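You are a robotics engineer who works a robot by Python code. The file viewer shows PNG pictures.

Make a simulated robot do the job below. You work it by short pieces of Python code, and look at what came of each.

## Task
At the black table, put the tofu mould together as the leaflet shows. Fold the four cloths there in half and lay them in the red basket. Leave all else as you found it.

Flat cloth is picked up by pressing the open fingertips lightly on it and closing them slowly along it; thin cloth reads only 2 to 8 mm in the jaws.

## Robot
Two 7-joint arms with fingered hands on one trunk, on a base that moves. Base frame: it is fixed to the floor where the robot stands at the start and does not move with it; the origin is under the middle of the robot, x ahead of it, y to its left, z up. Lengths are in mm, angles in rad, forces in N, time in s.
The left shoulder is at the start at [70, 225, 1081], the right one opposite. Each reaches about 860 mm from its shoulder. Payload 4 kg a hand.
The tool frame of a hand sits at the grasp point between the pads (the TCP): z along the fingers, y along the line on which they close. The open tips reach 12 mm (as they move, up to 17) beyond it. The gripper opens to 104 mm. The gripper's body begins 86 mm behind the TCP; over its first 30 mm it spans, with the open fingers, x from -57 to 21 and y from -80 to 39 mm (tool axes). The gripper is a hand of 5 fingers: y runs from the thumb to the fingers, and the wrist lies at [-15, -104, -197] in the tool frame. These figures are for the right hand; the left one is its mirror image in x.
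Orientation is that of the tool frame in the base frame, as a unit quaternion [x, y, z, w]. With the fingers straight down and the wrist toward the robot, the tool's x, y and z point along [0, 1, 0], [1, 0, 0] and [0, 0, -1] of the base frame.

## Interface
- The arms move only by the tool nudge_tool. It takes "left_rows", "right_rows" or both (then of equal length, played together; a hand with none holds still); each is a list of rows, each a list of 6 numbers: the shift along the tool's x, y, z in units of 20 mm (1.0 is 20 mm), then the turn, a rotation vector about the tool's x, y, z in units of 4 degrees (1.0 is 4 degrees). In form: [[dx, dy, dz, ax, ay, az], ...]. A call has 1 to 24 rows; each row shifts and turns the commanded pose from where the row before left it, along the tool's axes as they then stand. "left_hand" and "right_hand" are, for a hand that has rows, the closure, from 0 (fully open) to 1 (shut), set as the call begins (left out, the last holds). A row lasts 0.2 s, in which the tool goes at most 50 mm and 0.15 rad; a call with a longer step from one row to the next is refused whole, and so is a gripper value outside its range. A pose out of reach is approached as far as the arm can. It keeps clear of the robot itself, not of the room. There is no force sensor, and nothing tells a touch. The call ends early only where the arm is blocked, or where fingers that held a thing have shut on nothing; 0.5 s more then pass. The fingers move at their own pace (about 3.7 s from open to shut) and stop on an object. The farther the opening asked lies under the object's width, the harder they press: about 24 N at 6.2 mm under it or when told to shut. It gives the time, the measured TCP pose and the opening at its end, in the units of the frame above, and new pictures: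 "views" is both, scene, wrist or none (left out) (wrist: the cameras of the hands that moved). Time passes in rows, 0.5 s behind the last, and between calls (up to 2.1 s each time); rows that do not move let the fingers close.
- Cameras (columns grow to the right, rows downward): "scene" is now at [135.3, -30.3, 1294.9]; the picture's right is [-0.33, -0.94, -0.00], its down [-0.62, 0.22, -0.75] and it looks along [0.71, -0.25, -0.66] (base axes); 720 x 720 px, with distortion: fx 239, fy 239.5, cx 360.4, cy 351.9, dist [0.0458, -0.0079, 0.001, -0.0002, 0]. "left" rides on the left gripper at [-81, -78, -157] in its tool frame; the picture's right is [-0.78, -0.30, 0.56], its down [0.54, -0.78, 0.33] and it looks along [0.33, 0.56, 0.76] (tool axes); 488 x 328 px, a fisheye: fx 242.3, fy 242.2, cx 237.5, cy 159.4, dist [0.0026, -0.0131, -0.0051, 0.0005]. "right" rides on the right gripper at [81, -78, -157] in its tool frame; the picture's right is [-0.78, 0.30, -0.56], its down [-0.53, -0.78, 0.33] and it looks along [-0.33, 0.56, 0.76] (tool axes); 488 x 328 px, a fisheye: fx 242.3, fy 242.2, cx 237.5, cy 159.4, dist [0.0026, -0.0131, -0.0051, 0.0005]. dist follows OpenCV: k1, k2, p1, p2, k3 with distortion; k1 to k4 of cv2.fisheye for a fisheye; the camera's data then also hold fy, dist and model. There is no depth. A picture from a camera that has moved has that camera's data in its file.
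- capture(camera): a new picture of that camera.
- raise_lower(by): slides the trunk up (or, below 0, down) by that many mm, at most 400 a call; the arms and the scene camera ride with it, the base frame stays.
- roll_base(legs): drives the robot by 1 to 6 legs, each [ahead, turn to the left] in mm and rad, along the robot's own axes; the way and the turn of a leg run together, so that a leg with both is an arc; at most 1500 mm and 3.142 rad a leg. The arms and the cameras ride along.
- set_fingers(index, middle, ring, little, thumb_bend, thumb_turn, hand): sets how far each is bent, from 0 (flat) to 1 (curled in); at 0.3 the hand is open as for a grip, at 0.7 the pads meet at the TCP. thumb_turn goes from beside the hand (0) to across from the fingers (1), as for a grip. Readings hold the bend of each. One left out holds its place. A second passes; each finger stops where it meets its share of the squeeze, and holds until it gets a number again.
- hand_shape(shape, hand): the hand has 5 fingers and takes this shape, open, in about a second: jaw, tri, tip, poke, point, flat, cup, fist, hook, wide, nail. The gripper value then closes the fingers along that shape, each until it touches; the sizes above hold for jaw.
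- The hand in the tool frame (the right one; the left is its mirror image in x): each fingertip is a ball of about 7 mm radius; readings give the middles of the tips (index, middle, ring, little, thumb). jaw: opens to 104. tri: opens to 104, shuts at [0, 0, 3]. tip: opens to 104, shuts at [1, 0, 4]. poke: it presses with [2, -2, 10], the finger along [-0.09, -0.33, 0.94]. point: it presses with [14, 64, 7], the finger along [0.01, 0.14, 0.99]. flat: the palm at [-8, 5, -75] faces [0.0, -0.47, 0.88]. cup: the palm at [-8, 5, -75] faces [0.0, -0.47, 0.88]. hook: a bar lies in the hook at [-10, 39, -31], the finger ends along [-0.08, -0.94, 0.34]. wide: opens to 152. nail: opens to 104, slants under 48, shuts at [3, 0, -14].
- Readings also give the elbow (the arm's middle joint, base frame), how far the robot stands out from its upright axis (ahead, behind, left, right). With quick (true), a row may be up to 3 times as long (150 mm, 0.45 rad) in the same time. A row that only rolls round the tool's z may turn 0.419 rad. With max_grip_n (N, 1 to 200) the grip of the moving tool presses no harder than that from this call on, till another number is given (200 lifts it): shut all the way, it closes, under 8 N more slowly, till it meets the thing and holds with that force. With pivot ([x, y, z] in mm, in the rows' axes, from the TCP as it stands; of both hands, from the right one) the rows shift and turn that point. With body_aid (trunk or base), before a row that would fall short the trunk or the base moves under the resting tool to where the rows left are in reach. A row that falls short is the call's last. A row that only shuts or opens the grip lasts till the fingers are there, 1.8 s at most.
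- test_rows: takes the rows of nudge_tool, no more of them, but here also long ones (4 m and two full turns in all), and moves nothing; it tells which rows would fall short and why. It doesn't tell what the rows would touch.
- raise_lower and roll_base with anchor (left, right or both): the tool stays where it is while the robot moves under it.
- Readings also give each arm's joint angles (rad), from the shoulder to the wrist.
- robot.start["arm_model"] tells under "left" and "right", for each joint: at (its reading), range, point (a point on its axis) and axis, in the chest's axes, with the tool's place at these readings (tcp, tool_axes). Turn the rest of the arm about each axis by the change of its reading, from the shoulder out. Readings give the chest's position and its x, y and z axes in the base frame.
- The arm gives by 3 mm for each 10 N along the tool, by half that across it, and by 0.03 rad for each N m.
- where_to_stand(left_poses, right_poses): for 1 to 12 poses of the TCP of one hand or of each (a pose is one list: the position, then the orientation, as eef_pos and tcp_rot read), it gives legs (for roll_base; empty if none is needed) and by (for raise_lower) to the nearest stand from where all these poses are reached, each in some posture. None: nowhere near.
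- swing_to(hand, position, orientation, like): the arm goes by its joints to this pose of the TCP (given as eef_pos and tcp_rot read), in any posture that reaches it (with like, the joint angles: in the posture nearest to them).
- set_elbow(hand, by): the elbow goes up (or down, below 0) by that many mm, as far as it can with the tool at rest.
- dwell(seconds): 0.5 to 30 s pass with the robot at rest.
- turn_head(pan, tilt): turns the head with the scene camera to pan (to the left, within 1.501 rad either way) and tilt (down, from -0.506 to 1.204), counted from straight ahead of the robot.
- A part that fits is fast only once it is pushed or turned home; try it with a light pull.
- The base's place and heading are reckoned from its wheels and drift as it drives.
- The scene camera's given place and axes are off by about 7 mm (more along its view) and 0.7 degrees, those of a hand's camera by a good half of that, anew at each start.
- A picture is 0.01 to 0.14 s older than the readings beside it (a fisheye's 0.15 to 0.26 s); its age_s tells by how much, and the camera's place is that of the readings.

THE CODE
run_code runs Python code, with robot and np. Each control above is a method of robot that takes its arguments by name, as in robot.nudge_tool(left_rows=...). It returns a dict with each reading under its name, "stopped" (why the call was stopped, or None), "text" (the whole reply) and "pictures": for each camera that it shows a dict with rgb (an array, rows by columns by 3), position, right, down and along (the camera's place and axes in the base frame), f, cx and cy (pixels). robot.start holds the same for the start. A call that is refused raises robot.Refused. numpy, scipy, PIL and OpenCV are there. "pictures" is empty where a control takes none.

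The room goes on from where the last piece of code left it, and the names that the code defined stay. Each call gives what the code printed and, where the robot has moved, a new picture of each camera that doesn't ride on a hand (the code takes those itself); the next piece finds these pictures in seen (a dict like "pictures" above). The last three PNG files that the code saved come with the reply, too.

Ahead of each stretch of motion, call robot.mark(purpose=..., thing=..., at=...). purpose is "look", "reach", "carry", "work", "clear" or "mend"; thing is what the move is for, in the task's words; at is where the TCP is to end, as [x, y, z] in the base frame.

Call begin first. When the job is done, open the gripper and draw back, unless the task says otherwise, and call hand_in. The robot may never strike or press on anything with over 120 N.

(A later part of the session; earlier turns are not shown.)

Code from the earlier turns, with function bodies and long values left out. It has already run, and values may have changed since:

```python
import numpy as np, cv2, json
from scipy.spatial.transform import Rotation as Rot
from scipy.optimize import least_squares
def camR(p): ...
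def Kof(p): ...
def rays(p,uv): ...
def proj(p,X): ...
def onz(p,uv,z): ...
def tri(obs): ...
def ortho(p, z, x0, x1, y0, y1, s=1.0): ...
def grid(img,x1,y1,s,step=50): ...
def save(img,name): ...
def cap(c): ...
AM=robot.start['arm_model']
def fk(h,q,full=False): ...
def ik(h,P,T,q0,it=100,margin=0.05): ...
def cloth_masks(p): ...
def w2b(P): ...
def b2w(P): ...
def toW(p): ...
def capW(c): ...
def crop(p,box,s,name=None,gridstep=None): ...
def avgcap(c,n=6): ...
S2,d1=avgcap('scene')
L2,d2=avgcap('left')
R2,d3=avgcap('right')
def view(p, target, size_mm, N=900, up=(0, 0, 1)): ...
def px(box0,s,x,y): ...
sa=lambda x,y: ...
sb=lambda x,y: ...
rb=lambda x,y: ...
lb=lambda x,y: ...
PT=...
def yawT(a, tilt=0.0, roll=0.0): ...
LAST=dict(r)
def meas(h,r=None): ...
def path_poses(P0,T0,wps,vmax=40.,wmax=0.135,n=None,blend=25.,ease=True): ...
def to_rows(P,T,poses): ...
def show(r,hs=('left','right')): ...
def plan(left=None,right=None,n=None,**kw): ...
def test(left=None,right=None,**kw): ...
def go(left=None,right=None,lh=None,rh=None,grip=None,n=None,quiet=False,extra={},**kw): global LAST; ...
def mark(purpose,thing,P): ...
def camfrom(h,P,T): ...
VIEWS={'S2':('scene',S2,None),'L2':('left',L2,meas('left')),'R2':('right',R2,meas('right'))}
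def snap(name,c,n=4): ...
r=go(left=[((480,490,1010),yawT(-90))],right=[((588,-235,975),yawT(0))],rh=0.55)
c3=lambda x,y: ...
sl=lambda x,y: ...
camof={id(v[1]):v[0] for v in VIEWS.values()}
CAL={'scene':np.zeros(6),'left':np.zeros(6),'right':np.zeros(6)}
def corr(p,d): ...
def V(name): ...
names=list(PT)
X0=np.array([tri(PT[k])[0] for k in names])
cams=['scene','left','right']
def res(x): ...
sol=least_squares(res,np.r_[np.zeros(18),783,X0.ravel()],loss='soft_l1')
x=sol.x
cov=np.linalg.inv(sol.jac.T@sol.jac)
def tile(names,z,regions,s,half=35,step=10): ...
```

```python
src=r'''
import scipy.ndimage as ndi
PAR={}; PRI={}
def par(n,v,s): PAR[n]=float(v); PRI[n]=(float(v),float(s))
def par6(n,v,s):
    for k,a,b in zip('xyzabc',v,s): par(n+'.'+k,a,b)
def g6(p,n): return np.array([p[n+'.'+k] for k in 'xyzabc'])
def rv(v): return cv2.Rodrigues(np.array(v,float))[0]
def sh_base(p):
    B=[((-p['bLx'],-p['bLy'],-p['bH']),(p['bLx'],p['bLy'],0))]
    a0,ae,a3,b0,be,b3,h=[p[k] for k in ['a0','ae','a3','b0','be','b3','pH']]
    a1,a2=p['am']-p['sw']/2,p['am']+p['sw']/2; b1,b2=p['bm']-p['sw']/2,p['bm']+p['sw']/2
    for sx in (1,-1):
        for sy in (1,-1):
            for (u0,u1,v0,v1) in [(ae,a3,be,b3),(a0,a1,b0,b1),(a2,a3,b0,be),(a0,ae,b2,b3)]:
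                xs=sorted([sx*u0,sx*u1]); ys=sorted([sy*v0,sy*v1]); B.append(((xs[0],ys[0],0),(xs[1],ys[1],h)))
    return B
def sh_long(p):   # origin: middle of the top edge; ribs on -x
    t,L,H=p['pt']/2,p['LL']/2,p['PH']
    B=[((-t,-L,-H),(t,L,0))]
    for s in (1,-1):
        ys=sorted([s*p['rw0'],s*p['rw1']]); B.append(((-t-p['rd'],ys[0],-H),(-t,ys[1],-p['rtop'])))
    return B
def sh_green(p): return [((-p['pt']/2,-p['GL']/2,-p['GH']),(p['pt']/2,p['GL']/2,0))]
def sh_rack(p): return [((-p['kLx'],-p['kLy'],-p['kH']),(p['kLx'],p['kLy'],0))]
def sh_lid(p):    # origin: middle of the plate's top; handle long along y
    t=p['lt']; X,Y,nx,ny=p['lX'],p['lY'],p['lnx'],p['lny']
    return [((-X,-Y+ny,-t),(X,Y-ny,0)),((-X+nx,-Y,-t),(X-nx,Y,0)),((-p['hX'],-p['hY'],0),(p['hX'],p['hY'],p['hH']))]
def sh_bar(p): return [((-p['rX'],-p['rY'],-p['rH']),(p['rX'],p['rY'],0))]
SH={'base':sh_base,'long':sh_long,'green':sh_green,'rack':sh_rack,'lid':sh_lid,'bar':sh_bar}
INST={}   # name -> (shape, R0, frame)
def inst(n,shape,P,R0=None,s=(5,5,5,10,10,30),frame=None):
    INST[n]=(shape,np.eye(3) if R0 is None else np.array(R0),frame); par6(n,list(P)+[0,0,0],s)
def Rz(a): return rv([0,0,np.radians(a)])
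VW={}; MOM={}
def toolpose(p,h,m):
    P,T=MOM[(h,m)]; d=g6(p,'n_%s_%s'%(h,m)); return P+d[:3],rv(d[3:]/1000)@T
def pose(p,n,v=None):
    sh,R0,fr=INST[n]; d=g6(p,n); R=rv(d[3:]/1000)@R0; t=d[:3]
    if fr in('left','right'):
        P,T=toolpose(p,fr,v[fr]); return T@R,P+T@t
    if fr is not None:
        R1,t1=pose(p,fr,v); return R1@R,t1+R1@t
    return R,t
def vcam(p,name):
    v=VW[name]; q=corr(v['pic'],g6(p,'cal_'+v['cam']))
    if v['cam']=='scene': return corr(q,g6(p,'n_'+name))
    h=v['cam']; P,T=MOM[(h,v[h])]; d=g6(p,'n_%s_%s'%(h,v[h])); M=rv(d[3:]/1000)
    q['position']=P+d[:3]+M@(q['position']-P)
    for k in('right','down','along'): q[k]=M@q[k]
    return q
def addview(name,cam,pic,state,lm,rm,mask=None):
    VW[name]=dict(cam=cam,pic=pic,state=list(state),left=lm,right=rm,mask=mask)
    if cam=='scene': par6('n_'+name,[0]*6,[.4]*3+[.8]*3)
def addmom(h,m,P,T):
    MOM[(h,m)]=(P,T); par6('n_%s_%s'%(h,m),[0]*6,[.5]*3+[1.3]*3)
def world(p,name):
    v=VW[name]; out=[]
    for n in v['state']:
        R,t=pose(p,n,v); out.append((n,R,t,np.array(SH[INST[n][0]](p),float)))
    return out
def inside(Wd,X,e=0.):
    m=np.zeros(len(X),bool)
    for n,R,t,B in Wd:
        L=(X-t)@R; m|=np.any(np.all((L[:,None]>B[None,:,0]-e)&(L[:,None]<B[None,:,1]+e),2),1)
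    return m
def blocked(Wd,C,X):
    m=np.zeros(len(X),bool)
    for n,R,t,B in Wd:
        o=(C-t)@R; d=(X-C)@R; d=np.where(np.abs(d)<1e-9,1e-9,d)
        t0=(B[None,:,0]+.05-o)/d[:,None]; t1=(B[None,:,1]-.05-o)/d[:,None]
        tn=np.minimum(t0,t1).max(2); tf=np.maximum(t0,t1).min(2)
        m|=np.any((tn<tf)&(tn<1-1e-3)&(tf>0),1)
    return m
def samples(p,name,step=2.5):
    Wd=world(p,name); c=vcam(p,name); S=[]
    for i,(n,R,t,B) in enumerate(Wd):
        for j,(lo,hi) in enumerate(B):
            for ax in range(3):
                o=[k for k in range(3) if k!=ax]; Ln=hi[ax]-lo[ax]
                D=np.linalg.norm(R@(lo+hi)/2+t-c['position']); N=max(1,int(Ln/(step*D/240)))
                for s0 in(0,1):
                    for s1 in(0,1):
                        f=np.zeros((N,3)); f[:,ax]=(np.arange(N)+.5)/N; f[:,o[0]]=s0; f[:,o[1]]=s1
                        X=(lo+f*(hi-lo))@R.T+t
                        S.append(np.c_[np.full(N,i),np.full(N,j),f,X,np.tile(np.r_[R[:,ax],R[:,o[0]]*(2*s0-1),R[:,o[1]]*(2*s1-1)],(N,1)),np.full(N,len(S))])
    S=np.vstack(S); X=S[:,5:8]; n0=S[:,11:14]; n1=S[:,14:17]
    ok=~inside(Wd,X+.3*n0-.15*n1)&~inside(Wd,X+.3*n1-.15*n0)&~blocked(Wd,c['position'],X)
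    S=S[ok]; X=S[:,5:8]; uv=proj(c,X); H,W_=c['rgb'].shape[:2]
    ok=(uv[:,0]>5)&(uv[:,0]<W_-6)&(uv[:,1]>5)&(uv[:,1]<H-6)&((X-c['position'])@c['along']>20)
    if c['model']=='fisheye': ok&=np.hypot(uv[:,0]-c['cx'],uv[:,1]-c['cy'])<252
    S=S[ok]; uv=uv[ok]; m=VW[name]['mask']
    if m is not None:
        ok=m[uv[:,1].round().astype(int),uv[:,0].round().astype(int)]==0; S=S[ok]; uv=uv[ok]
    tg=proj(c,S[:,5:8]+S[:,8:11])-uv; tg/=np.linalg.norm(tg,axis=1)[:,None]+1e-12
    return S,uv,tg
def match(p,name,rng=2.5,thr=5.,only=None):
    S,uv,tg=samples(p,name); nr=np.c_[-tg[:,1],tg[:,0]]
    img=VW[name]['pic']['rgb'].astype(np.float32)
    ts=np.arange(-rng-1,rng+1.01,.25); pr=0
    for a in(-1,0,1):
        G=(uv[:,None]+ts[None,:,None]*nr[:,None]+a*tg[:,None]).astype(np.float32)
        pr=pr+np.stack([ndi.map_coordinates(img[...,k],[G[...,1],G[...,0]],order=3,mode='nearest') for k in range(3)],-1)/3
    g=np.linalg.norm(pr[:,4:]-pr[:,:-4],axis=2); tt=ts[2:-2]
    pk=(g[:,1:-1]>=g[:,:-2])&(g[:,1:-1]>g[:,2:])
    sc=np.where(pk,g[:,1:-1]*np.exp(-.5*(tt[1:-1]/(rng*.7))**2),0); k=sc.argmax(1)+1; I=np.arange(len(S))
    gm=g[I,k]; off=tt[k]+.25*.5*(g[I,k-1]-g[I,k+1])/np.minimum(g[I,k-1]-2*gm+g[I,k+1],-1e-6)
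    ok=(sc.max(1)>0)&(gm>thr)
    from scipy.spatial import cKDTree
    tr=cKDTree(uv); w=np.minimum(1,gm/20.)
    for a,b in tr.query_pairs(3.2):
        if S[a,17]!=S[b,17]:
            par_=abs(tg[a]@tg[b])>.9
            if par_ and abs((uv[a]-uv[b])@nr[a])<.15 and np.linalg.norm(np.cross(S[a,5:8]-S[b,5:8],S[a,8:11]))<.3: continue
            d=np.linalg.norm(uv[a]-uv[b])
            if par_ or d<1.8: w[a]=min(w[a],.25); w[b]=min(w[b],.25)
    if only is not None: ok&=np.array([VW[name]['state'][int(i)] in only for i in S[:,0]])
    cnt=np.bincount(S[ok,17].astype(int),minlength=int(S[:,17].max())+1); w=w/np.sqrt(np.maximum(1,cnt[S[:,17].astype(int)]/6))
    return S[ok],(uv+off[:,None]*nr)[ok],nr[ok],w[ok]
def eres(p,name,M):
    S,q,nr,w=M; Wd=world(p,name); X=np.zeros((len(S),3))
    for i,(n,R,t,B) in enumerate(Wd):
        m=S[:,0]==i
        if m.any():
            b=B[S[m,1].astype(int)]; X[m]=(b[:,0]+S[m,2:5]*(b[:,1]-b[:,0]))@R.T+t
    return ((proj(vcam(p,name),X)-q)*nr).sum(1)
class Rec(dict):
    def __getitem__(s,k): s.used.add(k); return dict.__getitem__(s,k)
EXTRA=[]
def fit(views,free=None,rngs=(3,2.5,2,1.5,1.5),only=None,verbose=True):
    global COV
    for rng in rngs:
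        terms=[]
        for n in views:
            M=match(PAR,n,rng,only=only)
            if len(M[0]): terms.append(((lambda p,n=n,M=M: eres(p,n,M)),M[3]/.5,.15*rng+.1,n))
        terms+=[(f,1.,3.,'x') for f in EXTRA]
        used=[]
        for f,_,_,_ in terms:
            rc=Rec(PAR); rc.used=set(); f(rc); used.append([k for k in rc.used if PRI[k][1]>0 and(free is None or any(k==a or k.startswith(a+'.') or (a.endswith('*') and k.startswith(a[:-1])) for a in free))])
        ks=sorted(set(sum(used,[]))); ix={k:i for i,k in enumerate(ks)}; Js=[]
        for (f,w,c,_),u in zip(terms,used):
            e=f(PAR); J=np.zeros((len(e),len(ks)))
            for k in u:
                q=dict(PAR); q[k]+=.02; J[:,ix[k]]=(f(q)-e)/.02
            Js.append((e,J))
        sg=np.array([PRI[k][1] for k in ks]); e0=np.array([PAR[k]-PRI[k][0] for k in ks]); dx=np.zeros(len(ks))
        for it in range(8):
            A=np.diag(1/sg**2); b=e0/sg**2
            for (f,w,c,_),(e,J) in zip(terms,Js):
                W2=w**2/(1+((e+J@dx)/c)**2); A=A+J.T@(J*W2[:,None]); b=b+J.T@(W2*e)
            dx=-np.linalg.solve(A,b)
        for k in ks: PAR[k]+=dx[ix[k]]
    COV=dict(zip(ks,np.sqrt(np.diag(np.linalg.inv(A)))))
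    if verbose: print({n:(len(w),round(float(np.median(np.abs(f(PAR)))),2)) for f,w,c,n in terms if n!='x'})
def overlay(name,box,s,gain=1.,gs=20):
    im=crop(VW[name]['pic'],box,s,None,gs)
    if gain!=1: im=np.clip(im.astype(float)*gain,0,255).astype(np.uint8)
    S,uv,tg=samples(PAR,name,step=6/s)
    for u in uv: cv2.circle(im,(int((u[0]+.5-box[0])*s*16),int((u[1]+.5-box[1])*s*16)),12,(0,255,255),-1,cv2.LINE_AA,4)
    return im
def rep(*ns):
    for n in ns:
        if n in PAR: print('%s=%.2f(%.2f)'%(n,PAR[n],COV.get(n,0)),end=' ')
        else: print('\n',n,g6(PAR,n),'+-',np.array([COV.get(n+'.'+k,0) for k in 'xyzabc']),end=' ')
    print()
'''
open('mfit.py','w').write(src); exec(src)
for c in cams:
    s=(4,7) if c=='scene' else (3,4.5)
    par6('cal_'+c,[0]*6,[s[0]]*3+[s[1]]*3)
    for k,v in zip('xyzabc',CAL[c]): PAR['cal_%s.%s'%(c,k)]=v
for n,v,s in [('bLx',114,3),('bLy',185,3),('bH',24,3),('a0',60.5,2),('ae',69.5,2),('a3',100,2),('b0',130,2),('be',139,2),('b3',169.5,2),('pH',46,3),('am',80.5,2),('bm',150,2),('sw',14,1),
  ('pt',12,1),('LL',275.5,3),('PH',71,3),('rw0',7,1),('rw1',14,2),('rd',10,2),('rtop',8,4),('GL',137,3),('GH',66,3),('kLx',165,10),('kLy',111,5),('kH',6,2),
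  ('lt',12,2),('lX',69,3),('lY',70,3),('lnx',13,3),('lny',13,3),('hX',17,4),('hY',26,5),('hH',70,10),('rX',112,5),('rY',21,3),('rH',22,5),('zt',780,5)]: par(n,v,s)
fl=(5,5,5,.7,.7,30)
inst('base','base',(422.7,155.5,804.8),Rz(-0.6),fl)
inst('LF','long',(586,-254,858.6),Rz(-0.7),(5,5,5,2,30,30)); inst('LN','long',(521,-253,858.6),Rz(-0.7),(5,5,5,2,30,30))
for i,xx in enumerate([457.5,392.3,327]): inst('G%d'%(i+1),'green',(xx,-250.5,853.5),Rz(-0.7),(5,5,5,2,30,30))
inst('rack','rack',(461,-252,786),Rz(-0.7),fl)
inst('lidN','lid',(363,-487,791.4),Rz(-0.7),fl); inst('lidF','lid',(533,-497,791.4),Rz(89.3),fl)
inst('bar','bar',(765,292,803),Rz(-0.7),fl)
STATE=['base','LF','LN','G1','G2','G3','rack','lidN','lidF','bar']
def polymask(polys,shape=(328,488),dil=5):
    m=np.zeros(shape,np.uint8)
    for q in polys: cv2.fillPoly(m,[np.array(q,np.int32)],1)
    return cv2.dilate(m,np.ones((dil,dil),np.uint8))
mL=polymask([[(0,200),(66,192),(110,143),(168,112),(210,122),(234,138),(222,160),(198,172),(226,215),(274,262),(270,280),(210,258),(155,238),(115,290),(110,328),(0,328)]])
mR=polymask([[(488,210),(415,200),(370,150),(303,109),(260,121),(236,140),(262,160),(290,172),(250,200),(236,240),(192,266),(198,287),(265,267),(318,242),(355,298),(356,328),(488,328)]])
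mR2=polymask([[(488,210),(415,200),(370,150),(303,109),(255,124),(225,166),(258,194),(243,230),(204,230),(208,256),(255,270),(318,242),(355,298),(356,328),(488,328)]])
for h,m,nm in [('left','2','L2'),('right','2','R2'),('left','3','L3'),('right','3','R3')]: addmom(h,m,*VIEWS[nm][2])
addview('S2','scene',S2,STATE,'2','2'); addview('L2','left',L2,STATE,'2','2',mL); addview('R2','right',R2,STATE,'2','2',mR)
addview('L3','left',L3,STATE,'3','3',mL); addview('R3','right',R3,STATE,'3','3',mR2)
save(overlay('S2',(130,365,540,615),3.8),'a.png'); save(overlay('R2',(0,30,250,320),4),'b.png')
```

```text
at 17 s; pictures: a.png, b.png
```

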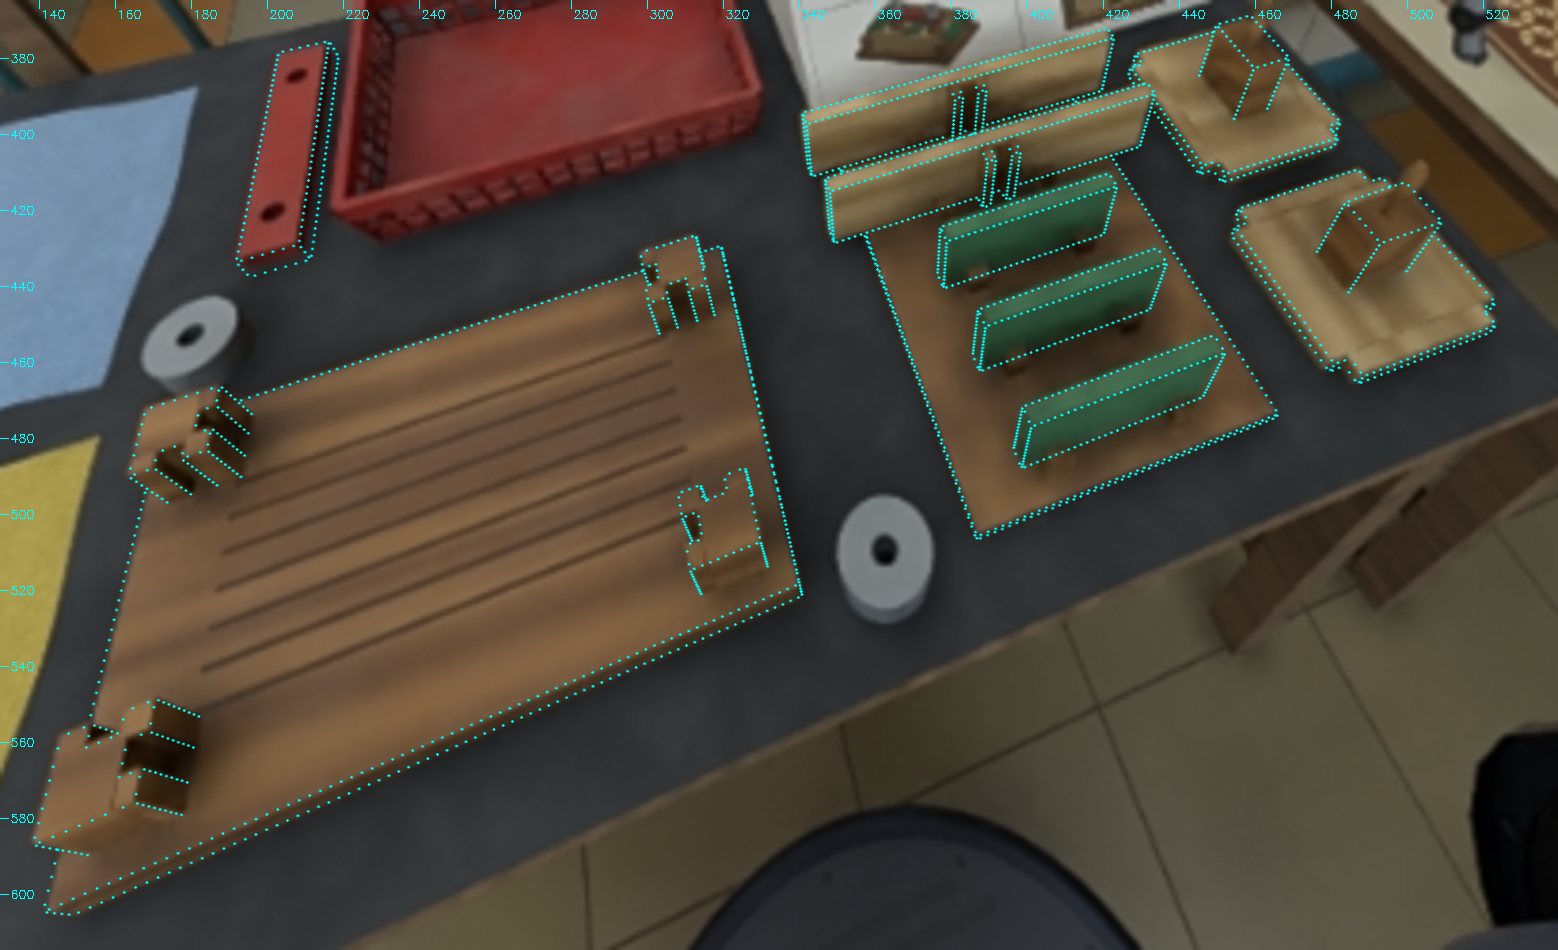

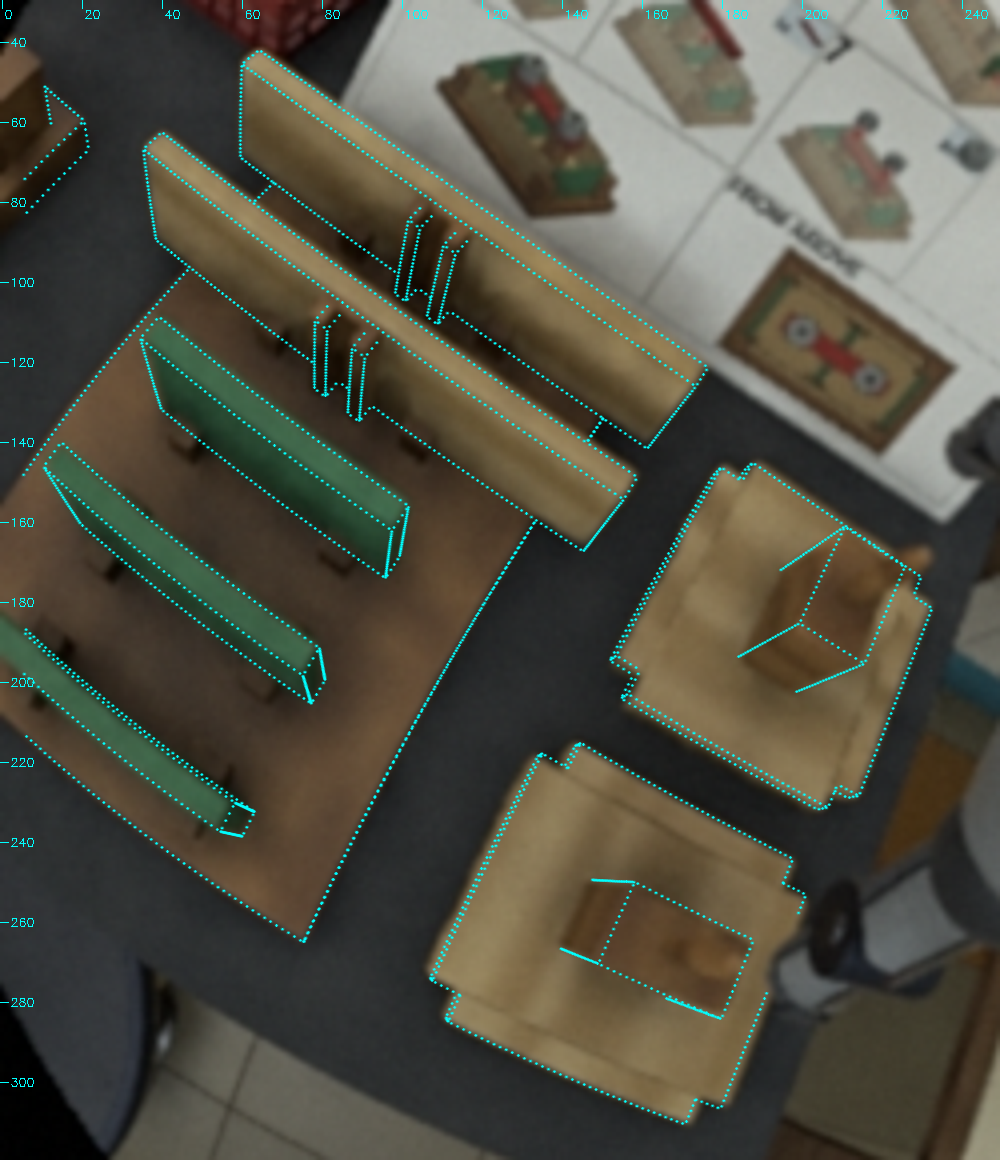

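```python
import time
par('hH',60,10); par('rH',14,5); inst('bar','bar',(770,295,795),Rz(-0.7),fl); par('GL',134,3)
nameof={id(VIEWS[n][1]):n for n in VIEWS}
PTS={}
for k,P in zip(names,x[19:].reshape(-1,3)):
    if k.startswith(('line','leaflet T','yellow','blue','ring','lidN pin','lidF pin','bar')) or k=='leaflet BR':
        PTS[k]=[(nameof[id(p)],uv) for p,uv in PT[k]]
        for a,b in zip('xyz',P): par('pt_'+k+'.'+a,b,30)
def ptterm(k):
    def f(p):
        X=[p['pt_'+k+'.'+a] for a in 'xyz']
        return np.concatenate([(proj(vcam(p,n),X)[0]-uv)/.6 for n,uv in PTS[k]])
    return f
def contacts(p):
    zt=p['zt']
    return np.array([(p['base.z']-p['bH']-zt)/.3,(p['lidN.z']-p['lt']-zt)/.3,(p['lidF.z']-p['lt']-zt)/.3,(p['bar.z']-p['rH']-zt)/.3,(p['rack.z']-p['kH']-zt)/.3]+
       [(p[n+'.z']-p['PH']-p['rack.z'])/.3 for n in('LF','LN')]+[(p[n+'.z']-p['GH']-p['rack.z'])/.3 for n in('G1','G2','G3')]+
       [(p['pt_'+k+'.z']-p['base.z'])/.5 for k in PTS if k.startswith('line')]+[(p['pt_'+k+'.z']-zt-2)/1. for k in PTS if k.startswith(('yellow','blue'))])
EXTRA[:]=[ptterm(k) for k in PTS]+[contacts]
t=time.time(); ALLV=['S2','L2','R2','L3','R3']; fit(ALLV); print(time.time()-t)
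DIMS=['zt','bLx','bLy','bH','a0','ae','am','a3','b0','be','bm','b3','pH','sw','pt','LL','PH','rw0','rw1','rd','rtop','GL','GH','kH','lt','lX','lY','lnx','lny','hX','hY','hH','rX','rY','rH']
rep(*DIMS,*STATE,'cal_scene','cal_left','cal_right','n_right_2','n_right_3','n_left_2','n_left_3')
save(overlay('R3',(0,130,350,328),4.3,1.3),'a.png'); save(overlay('L2',(200,100,488,328),5),'b.png'); save(overlay('L3',(160,0,380,200),5),'c.png')
```

```text
{'S2': (1344, 0.14), 'L2': (764, 0.14), 'R2': (1370, 0.16), 'L3': (915, 0.22), 'R3': (764, 0.19)}
6.9307167530059814
zt=779.32(1.30) bLx=114.72(0.25) bLy=184.68(0.39) bH=23.23(0.62) a0=60.33(0.19) ae=69.09(0.30) am=79.91(0.23) a3=99.90(0.21) b0=130.35(0.28) be=139.11(0.42) bm=149.99(0.33) b3=169.96(0.34) pH=47.93(0.39) sw=14.33(0.28) pt=11.65(0.14) LL=274.55(0.56) PH=69.74(0.76) rw0=7.14(0.17) rw1=15.01(0.19) rd=13.73(0.27) rtop=0.56(0.69) GL=133.47(0.57) GH=68.76(0.82) kH=7.60(0.83) lt=14.07(0.77) lX=67.71(0.26) lY=71.96(0.36) lnx=14.37(0.44) lny=13.50(0.48) hX=15.72(0.19) hY=27.47(0.23) hH=64.22(0.65) rX=110.48(0.67) rY=20.16(0.74) rH=14.74(1.57) 
 base [422.4 154.1 802.6   0.    0.    1.5] +- [0.7 0.7 1.3 0.7 0.7 1.7] 
 LF [ 587.6 -253.5  856.7   -0.1    0.6    4.6] +- [1.  1.  1.3 1.8 5.5 2.5] 
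 LN [ 522.4 -253.1  856.7   -0.    -5.6    4.1] +- [1.  1.  1.3 1.9 6.2 2.3] 
 G1 [ 457.4 -252.5  855.8    0.    -6.8    4.5] +- [1.  1.1 1.3 2.  7.7 4.3] 
 G2 [ 392.3 -252.1  855.7    0.1   -5.8    5. ] +- [1.1 1.1 1.3 2.  9.2 4.5] 
 G3 [ 327.  -251.6  855.7    0.1  -11.2    8.2] +- [ 1.1  1.2  1.3  2.  10.7  5.4] 
 rack [ 457.4 -252.4  787.     0.     0.     5.7] +- [1.1 1.1 1.3 0.7 0.7 3.2] 
 lidN [ 363.3 -486.4  793.4    0.    -0.     7. ] +- [1.3 1.4 1.4 0.7 0.7 4.3] 
 lidF [ 532.1 -496.1  793.4    0.    -0.     3.5] +- [1.3 1.3 1.3 0.7 0.7 5.5] 
 bar [772.1 297.3 794.1   0.   -0.    7. ] +- [1.4 1.2 1.9 0.7 0.7 7. ] 
 cal_scene [ -1.2   1.4   4.4 -11.6  -8.   11. ] +- [1.6 1.5 1.4 1.9 1.9 1.5] 
 cal_left [ 1.5  2.8 -5.6 -5.5 -0.7 -2.9] +- [1.1 1.  1.3 1.6 1.7 1.7] 
 cal_right [ 3.1  2.1  3.2 -3.9  1.6  1.1] +- [1.3 1.2 1.2 2.  1.9 1.7] 
 n_right_2 [-0.   0.2 -0.3  0.4  0.3 -0.1] +- [0.4 0.4 0.4 1.1 1.2 1. ] 
 n_right_3 [ 0.1 -0.4  0.2 -0.4 -0.1 -0.1] +- [0.4 0.4 0.4 1.1 1.2 1. ] 
 n_left_2 [-0.   0.  -0.1 -0.1  0.3 -0.7] +- [0.5 0.5 0.5 1.2 1.2 1. ] 
 n_left_3 [-0.1  0.1  0.2 -0.2 -0.2  1. ] +- [0.5 0.5 0.5 1.2 1.2 1. ]
at 17 s; pictures: a.png, b.png, c.png
```

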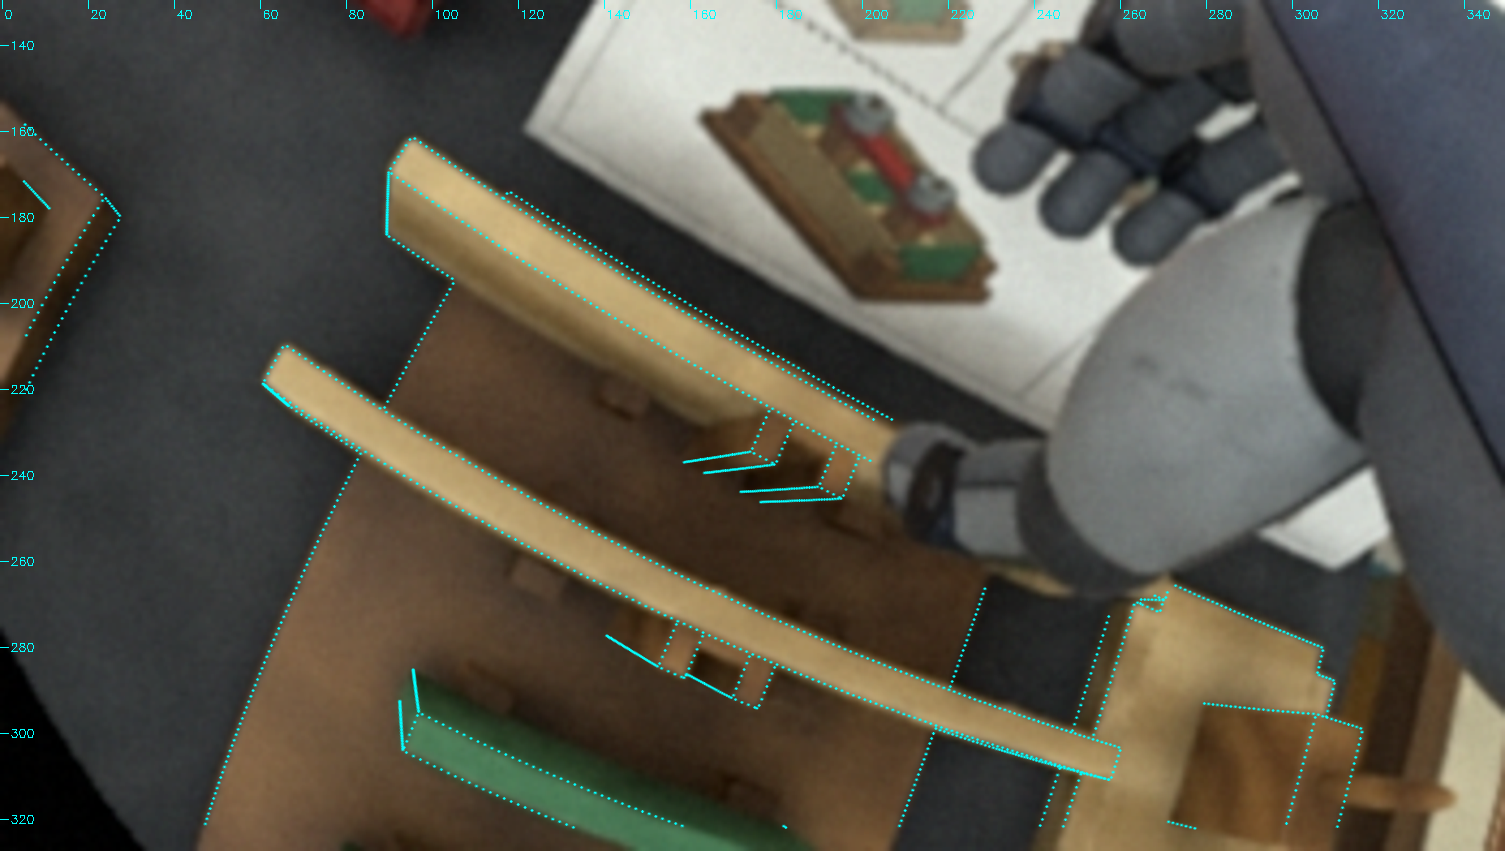

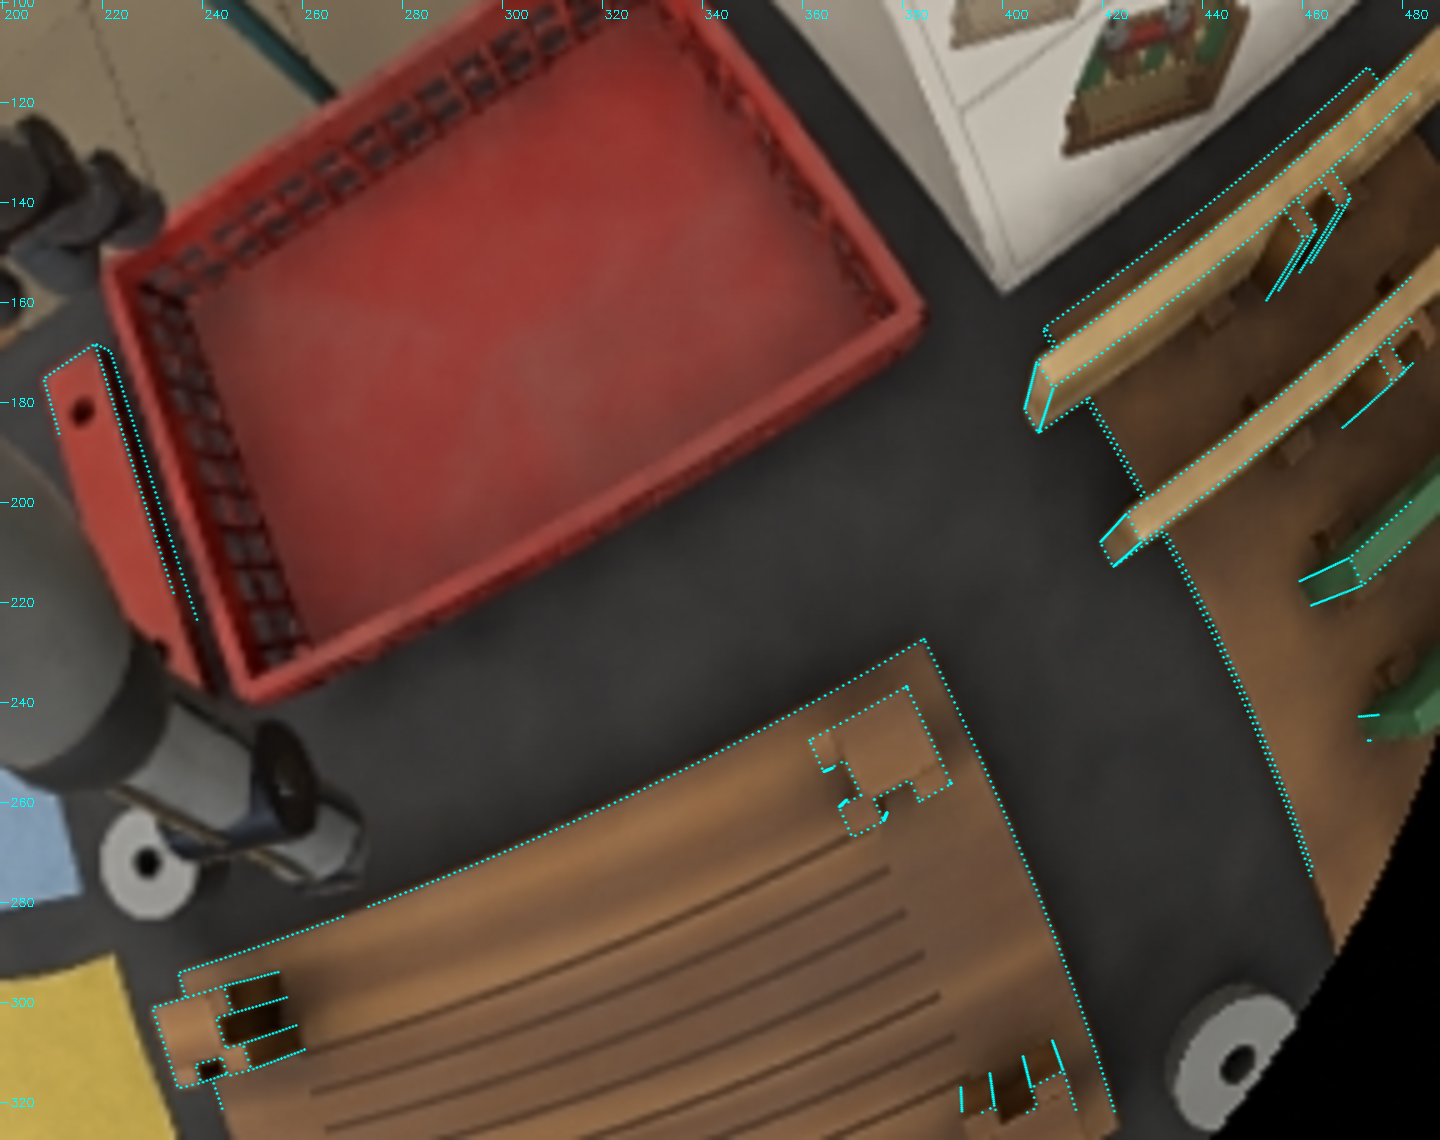

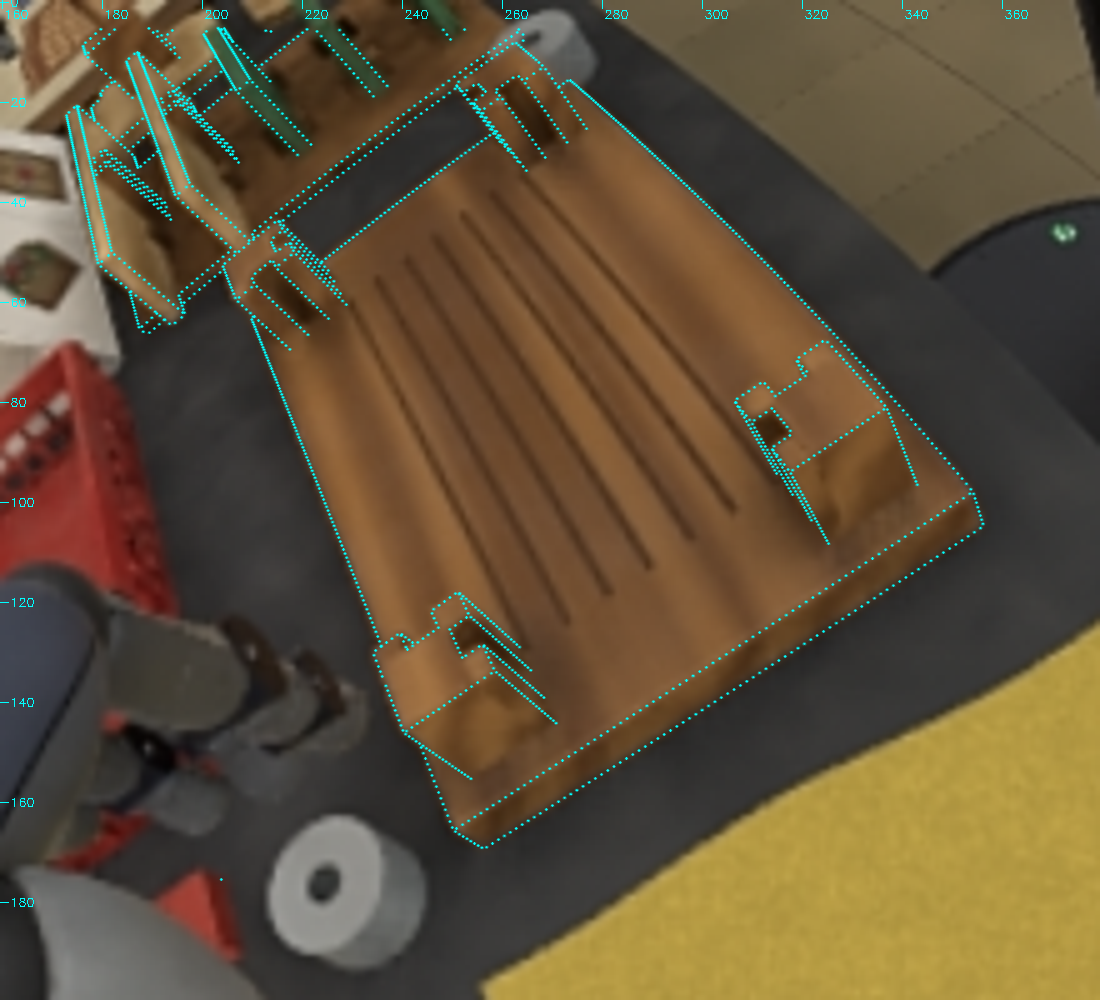

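```python
def objyaw(n,v=None):
    R,t=pose(PAR,n,v); return np.degrees(np.arctan2(R[1,0],R[0,0]))
def momR(m,h='right'): addmom(h,m,*meas(h))
def hold(h,c,n=5,grip=None):
    global LAST
    a={h+'_rows':[[0]*6]*n,h+'_hand':c}
    if grip: a['max_grip_n']=grip
    r=robot.nudge_tool(**a); LAST=dict(r); show(r,[h]); print(r[h+'_fingertips'],r[h+'_bend']); return r
R_,t_=pose(PAR,'LF'); g=t_+R_@np.array([0.5,31,-22]); Tg=yawT(objyaw('LF'))
mark("reach","long side of the tofu mould",g)
r=go(right=[(g+[0,0,45],Tg),(g,Tg,20)],rh=0.67)
print(r['right_fingertips'])
snap('R4','right'); momR('4')
crop(R4,(0,0,488,328),3,'a.png',20)
```

```text
t 18.2 stopped None
right P [ 587.7 -225.6  904.3] err [-0.6 -3.1 69.6] rot err(deg,W) [0.16, -0.02, 0.09] open 31.6 q [-1.16, 2.56, 0.52, 1.79, 0.77, -0.57, 1.79] elbow [ 337. -396. 1327.]
[[6.2, 21.1, 3.7], [-11.1, 22.4, 4.5], [-27.5, 24.1, 0.5], [-42.4, 27.0, -11.8], [1.1, -20.1, 1.8]]
at 18 s; pictures: scene, a.png
```

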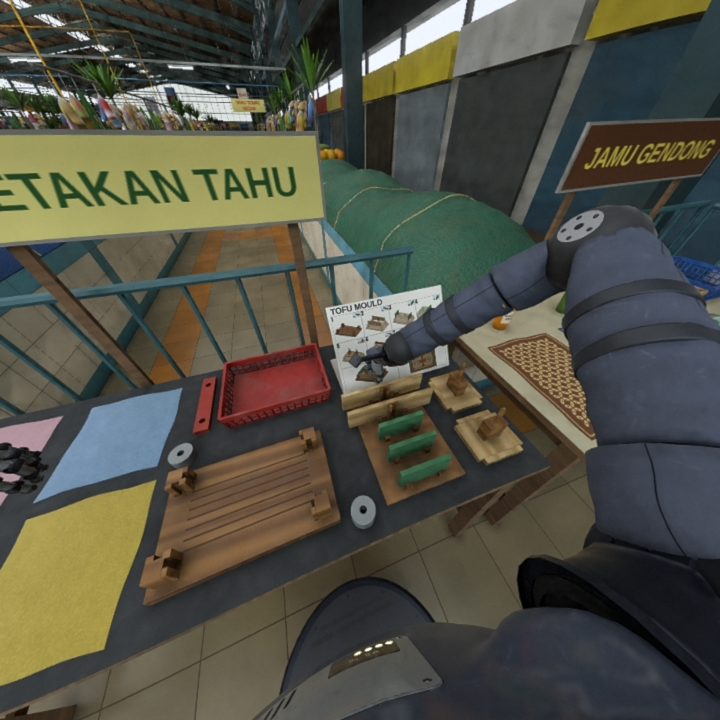

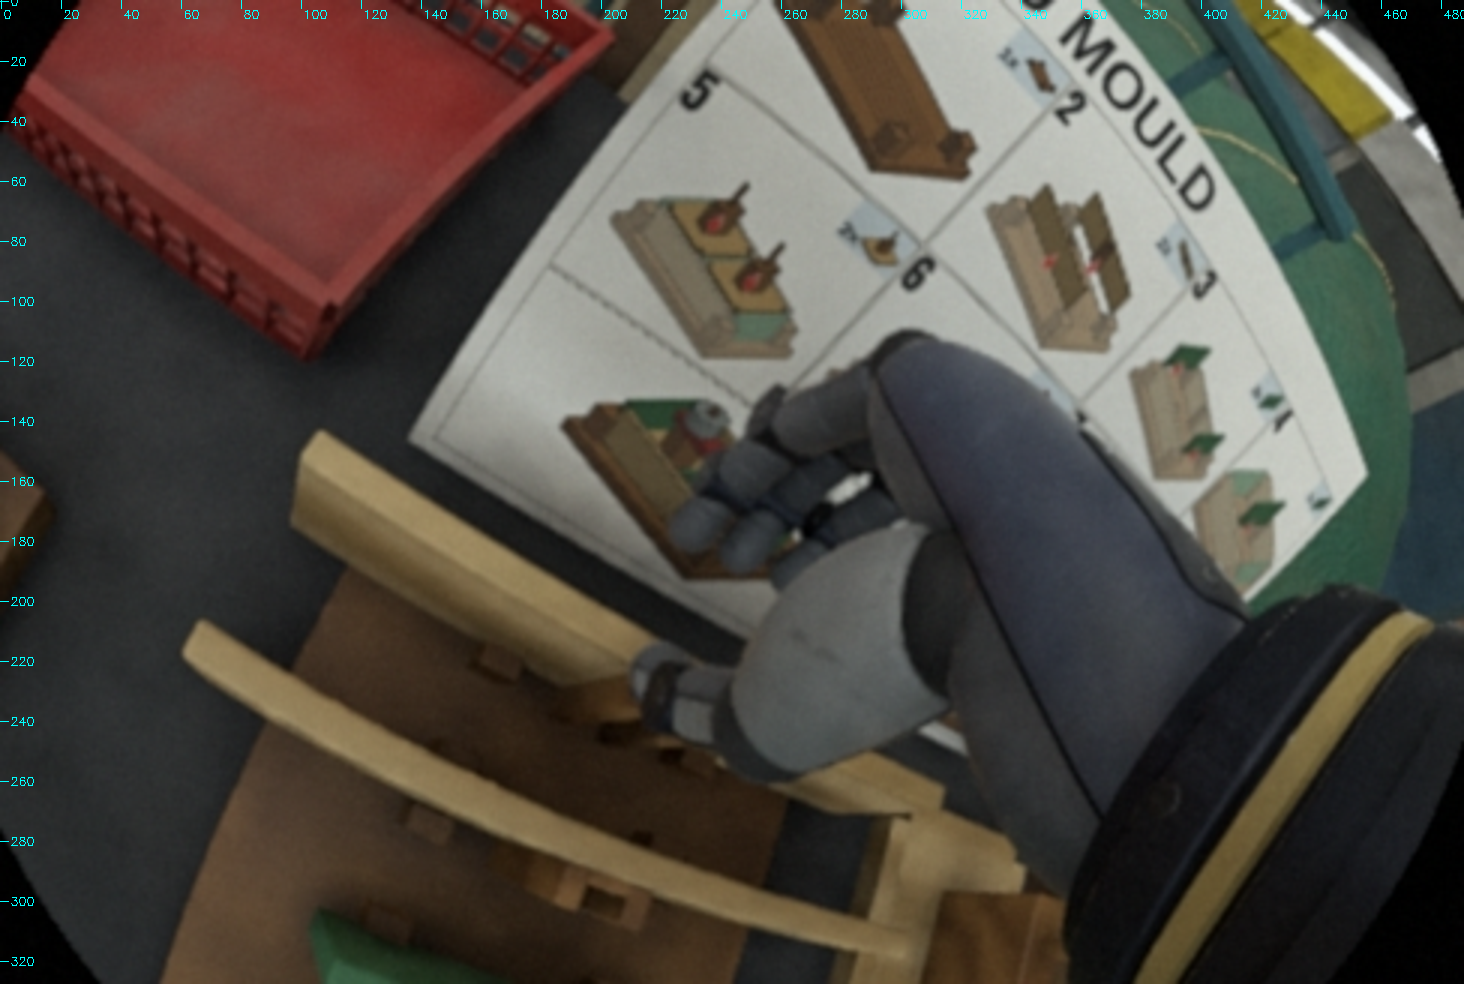

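```python
print(r['text'])
CH=b2w(r['chest position']); print(CH)
def sweep(h,P,T,q0,CHz=None):
    # list of postures over the elbow circle
    ch=CH.copy()
    if CHz: ch[2]=CHz
    rg=np.array(AM[h]['range']); sols=[]
    rs=np.random.RandomState(0)
    for i in range(40):
        q,e=ik(h,np.array(P)-ch,T,q0 if i==0 else rs.uniform(rg[:,0],rg[:,1]),60)
        if e<2e-3:
            el=fk(h,q,True)[2][3]+ch; sols.append((el[2],q,el))
    sols.sort(key=lambda s:s[0])
    for z,q,el in sols: print(np.round(q,2).tolist(),el.round())
sweep('right',g,Tg,r['right_joint angles'])
```

```text
time_s: 18.2
left_eef_pos: [674.4, -222.9, 1010.5]
left_tcp_rot: [0.99, 0.144, -0.001, -0.002]
left_opening: 103.8
left_shape: jaw
left_bend: [0.3, 0.3, 0.3, 0.3, 0.3, 0.97]
left_fingertips: [[-5.8, 58.3, 2.7], [10.2, 59.1, 3.7], [28.2, 59.9, 0.6], [43.2, 56.9, -19.6], [0.2, -58.7, 2.4]]
left_joint angles: [1.098, 1.223, -0.942, 1.141, 1.998, -1.731, -1.623]
left_elbow: [387.0, -266.0, 1183.0]
right_eef_pos: [981.0, -879.6, 904.3]
right_tcp_rot: [0.601, 0.799, 0.001, -0.001]
right_opening: 31.6
right_shape: jaw
right_bend: [0.59, 0.58, 0.57, 0.57, 0.59, 1.0]
right_fingertips: [[6.2, 21.1, 3.7], [-11.1, 22.4, 4.5], [-27.5, 24.1, 0.5], [-42.4, 27.0, -11.8], [1.1, -20.1, 1.8]]
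right_joint angles: [-1.161, 2.56, 0.525, 1.792, 0.771, -0.574, 1.787]
right_elbow: [789.0, -1114.0, 1327.0]
right hand out of reach, approached as far as the arm can: row 3 (row 3: joint 1, 2 at its end (1 is at the shoulder); short by 18.0 mm and 0.0 rad)
right joints allow a turn about the tool's z of: [0.0, -0.524]
trunk travel left (down, up): [-726.0, 214.0]
robot x, y, heading: [353.5, -829.6, 0.287]
stands out: [650.0, 270.0, 650.0, 480.0]
chest position: [355.1, -826.9, 1230.9]
chest axes: [[0.9591, 0.2829, 0.0002], [-0.2829, 0.9591, -0.0006], [-0.0004, 0.0006, 1.0]]
head pan, tilt: [-0.34, 0.721]
[   2.3    2.1 1230.9]
[0.31, 0.07, -0.02, 1.68, 0.05, -1.34, 0.04] [ 193. -244.  924.]
[0.32, -0.06, 0.1, 1.68, -0.03, -1.35, -0.1] [ 194. -204.  924.]
[0.33, -0.12, 0.16, 1.68, -0.07, -1.34, -0.17] [ 196. -186.  927.]
[0.33, -0.13, 0.17, 1.68, -0.07, -1.34, -0.18] [ 196. -184.  927.]
[0.33, -0.13, 0.17, 1.68, -0.08, -1.34, -0.18] [ 196. -182.  927.]
[0.36, -0.25, 0.29, 1.68, -0.16, -1.33, -0.31] [ 202. -146.  937.]
[0.38, -0.31, 0.36, 1.68, -0.19, -1.32, -0.38] [ 206. -129.  944.]
[0.39, -0.35, 0.41, 1.68, -0.22, -1.31, -0.43] [ 209. -117.  950.]
[0.39, -0.35, 0.41, 1.68, -0.22, -1.31, -0.43] [ 209. -117.  950.]
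[0.39, -0.35, 0.41, 1.68, -0.22, -1.31, -0.43] [ 209. -117.  950.]
[0.39, -0.35, 0.41, 1.68, -0.22, -1.31, -0.43] [ 209. -117.  950.]
[0.43, 0.5, -0.49, 1.68, -2.81, 1.25, -2.62] [ 211. -372.  971.]
[0.52, 0.61, -0.67, 1.68, -2.74, 1.2, -2.48] [ 223. -403.  999.]
[0.82, 0.79, -1.15, 1.68, 0.53, -1.06, 0.97] [ 256. -445. 1070.]
[0.89, 0.81, -1.25, 1.68, 0.55, -1.03, 1.02] [ 263. -449. 1084.]
[1.51, 0.76, -2.12, 1.68, 0.64, -0.77, 1.51] [ 322. -438. 1205.]
[1.63, 0.69, -2.32, 1.68, -2.51, 0.69, -1.48] [ 337. -421. 1234.]
[1.74, 0.59, -2.51, 1.68, -2.54, 0.61, -1.29] [ 352. -396. 1264.]
[1.75, 0.59, -2.52, 1.68, 0.6, -0.61, 1.86] [ 352. -396. 1264.]
at 18 s; pictures: none, as the robot has not moved
```

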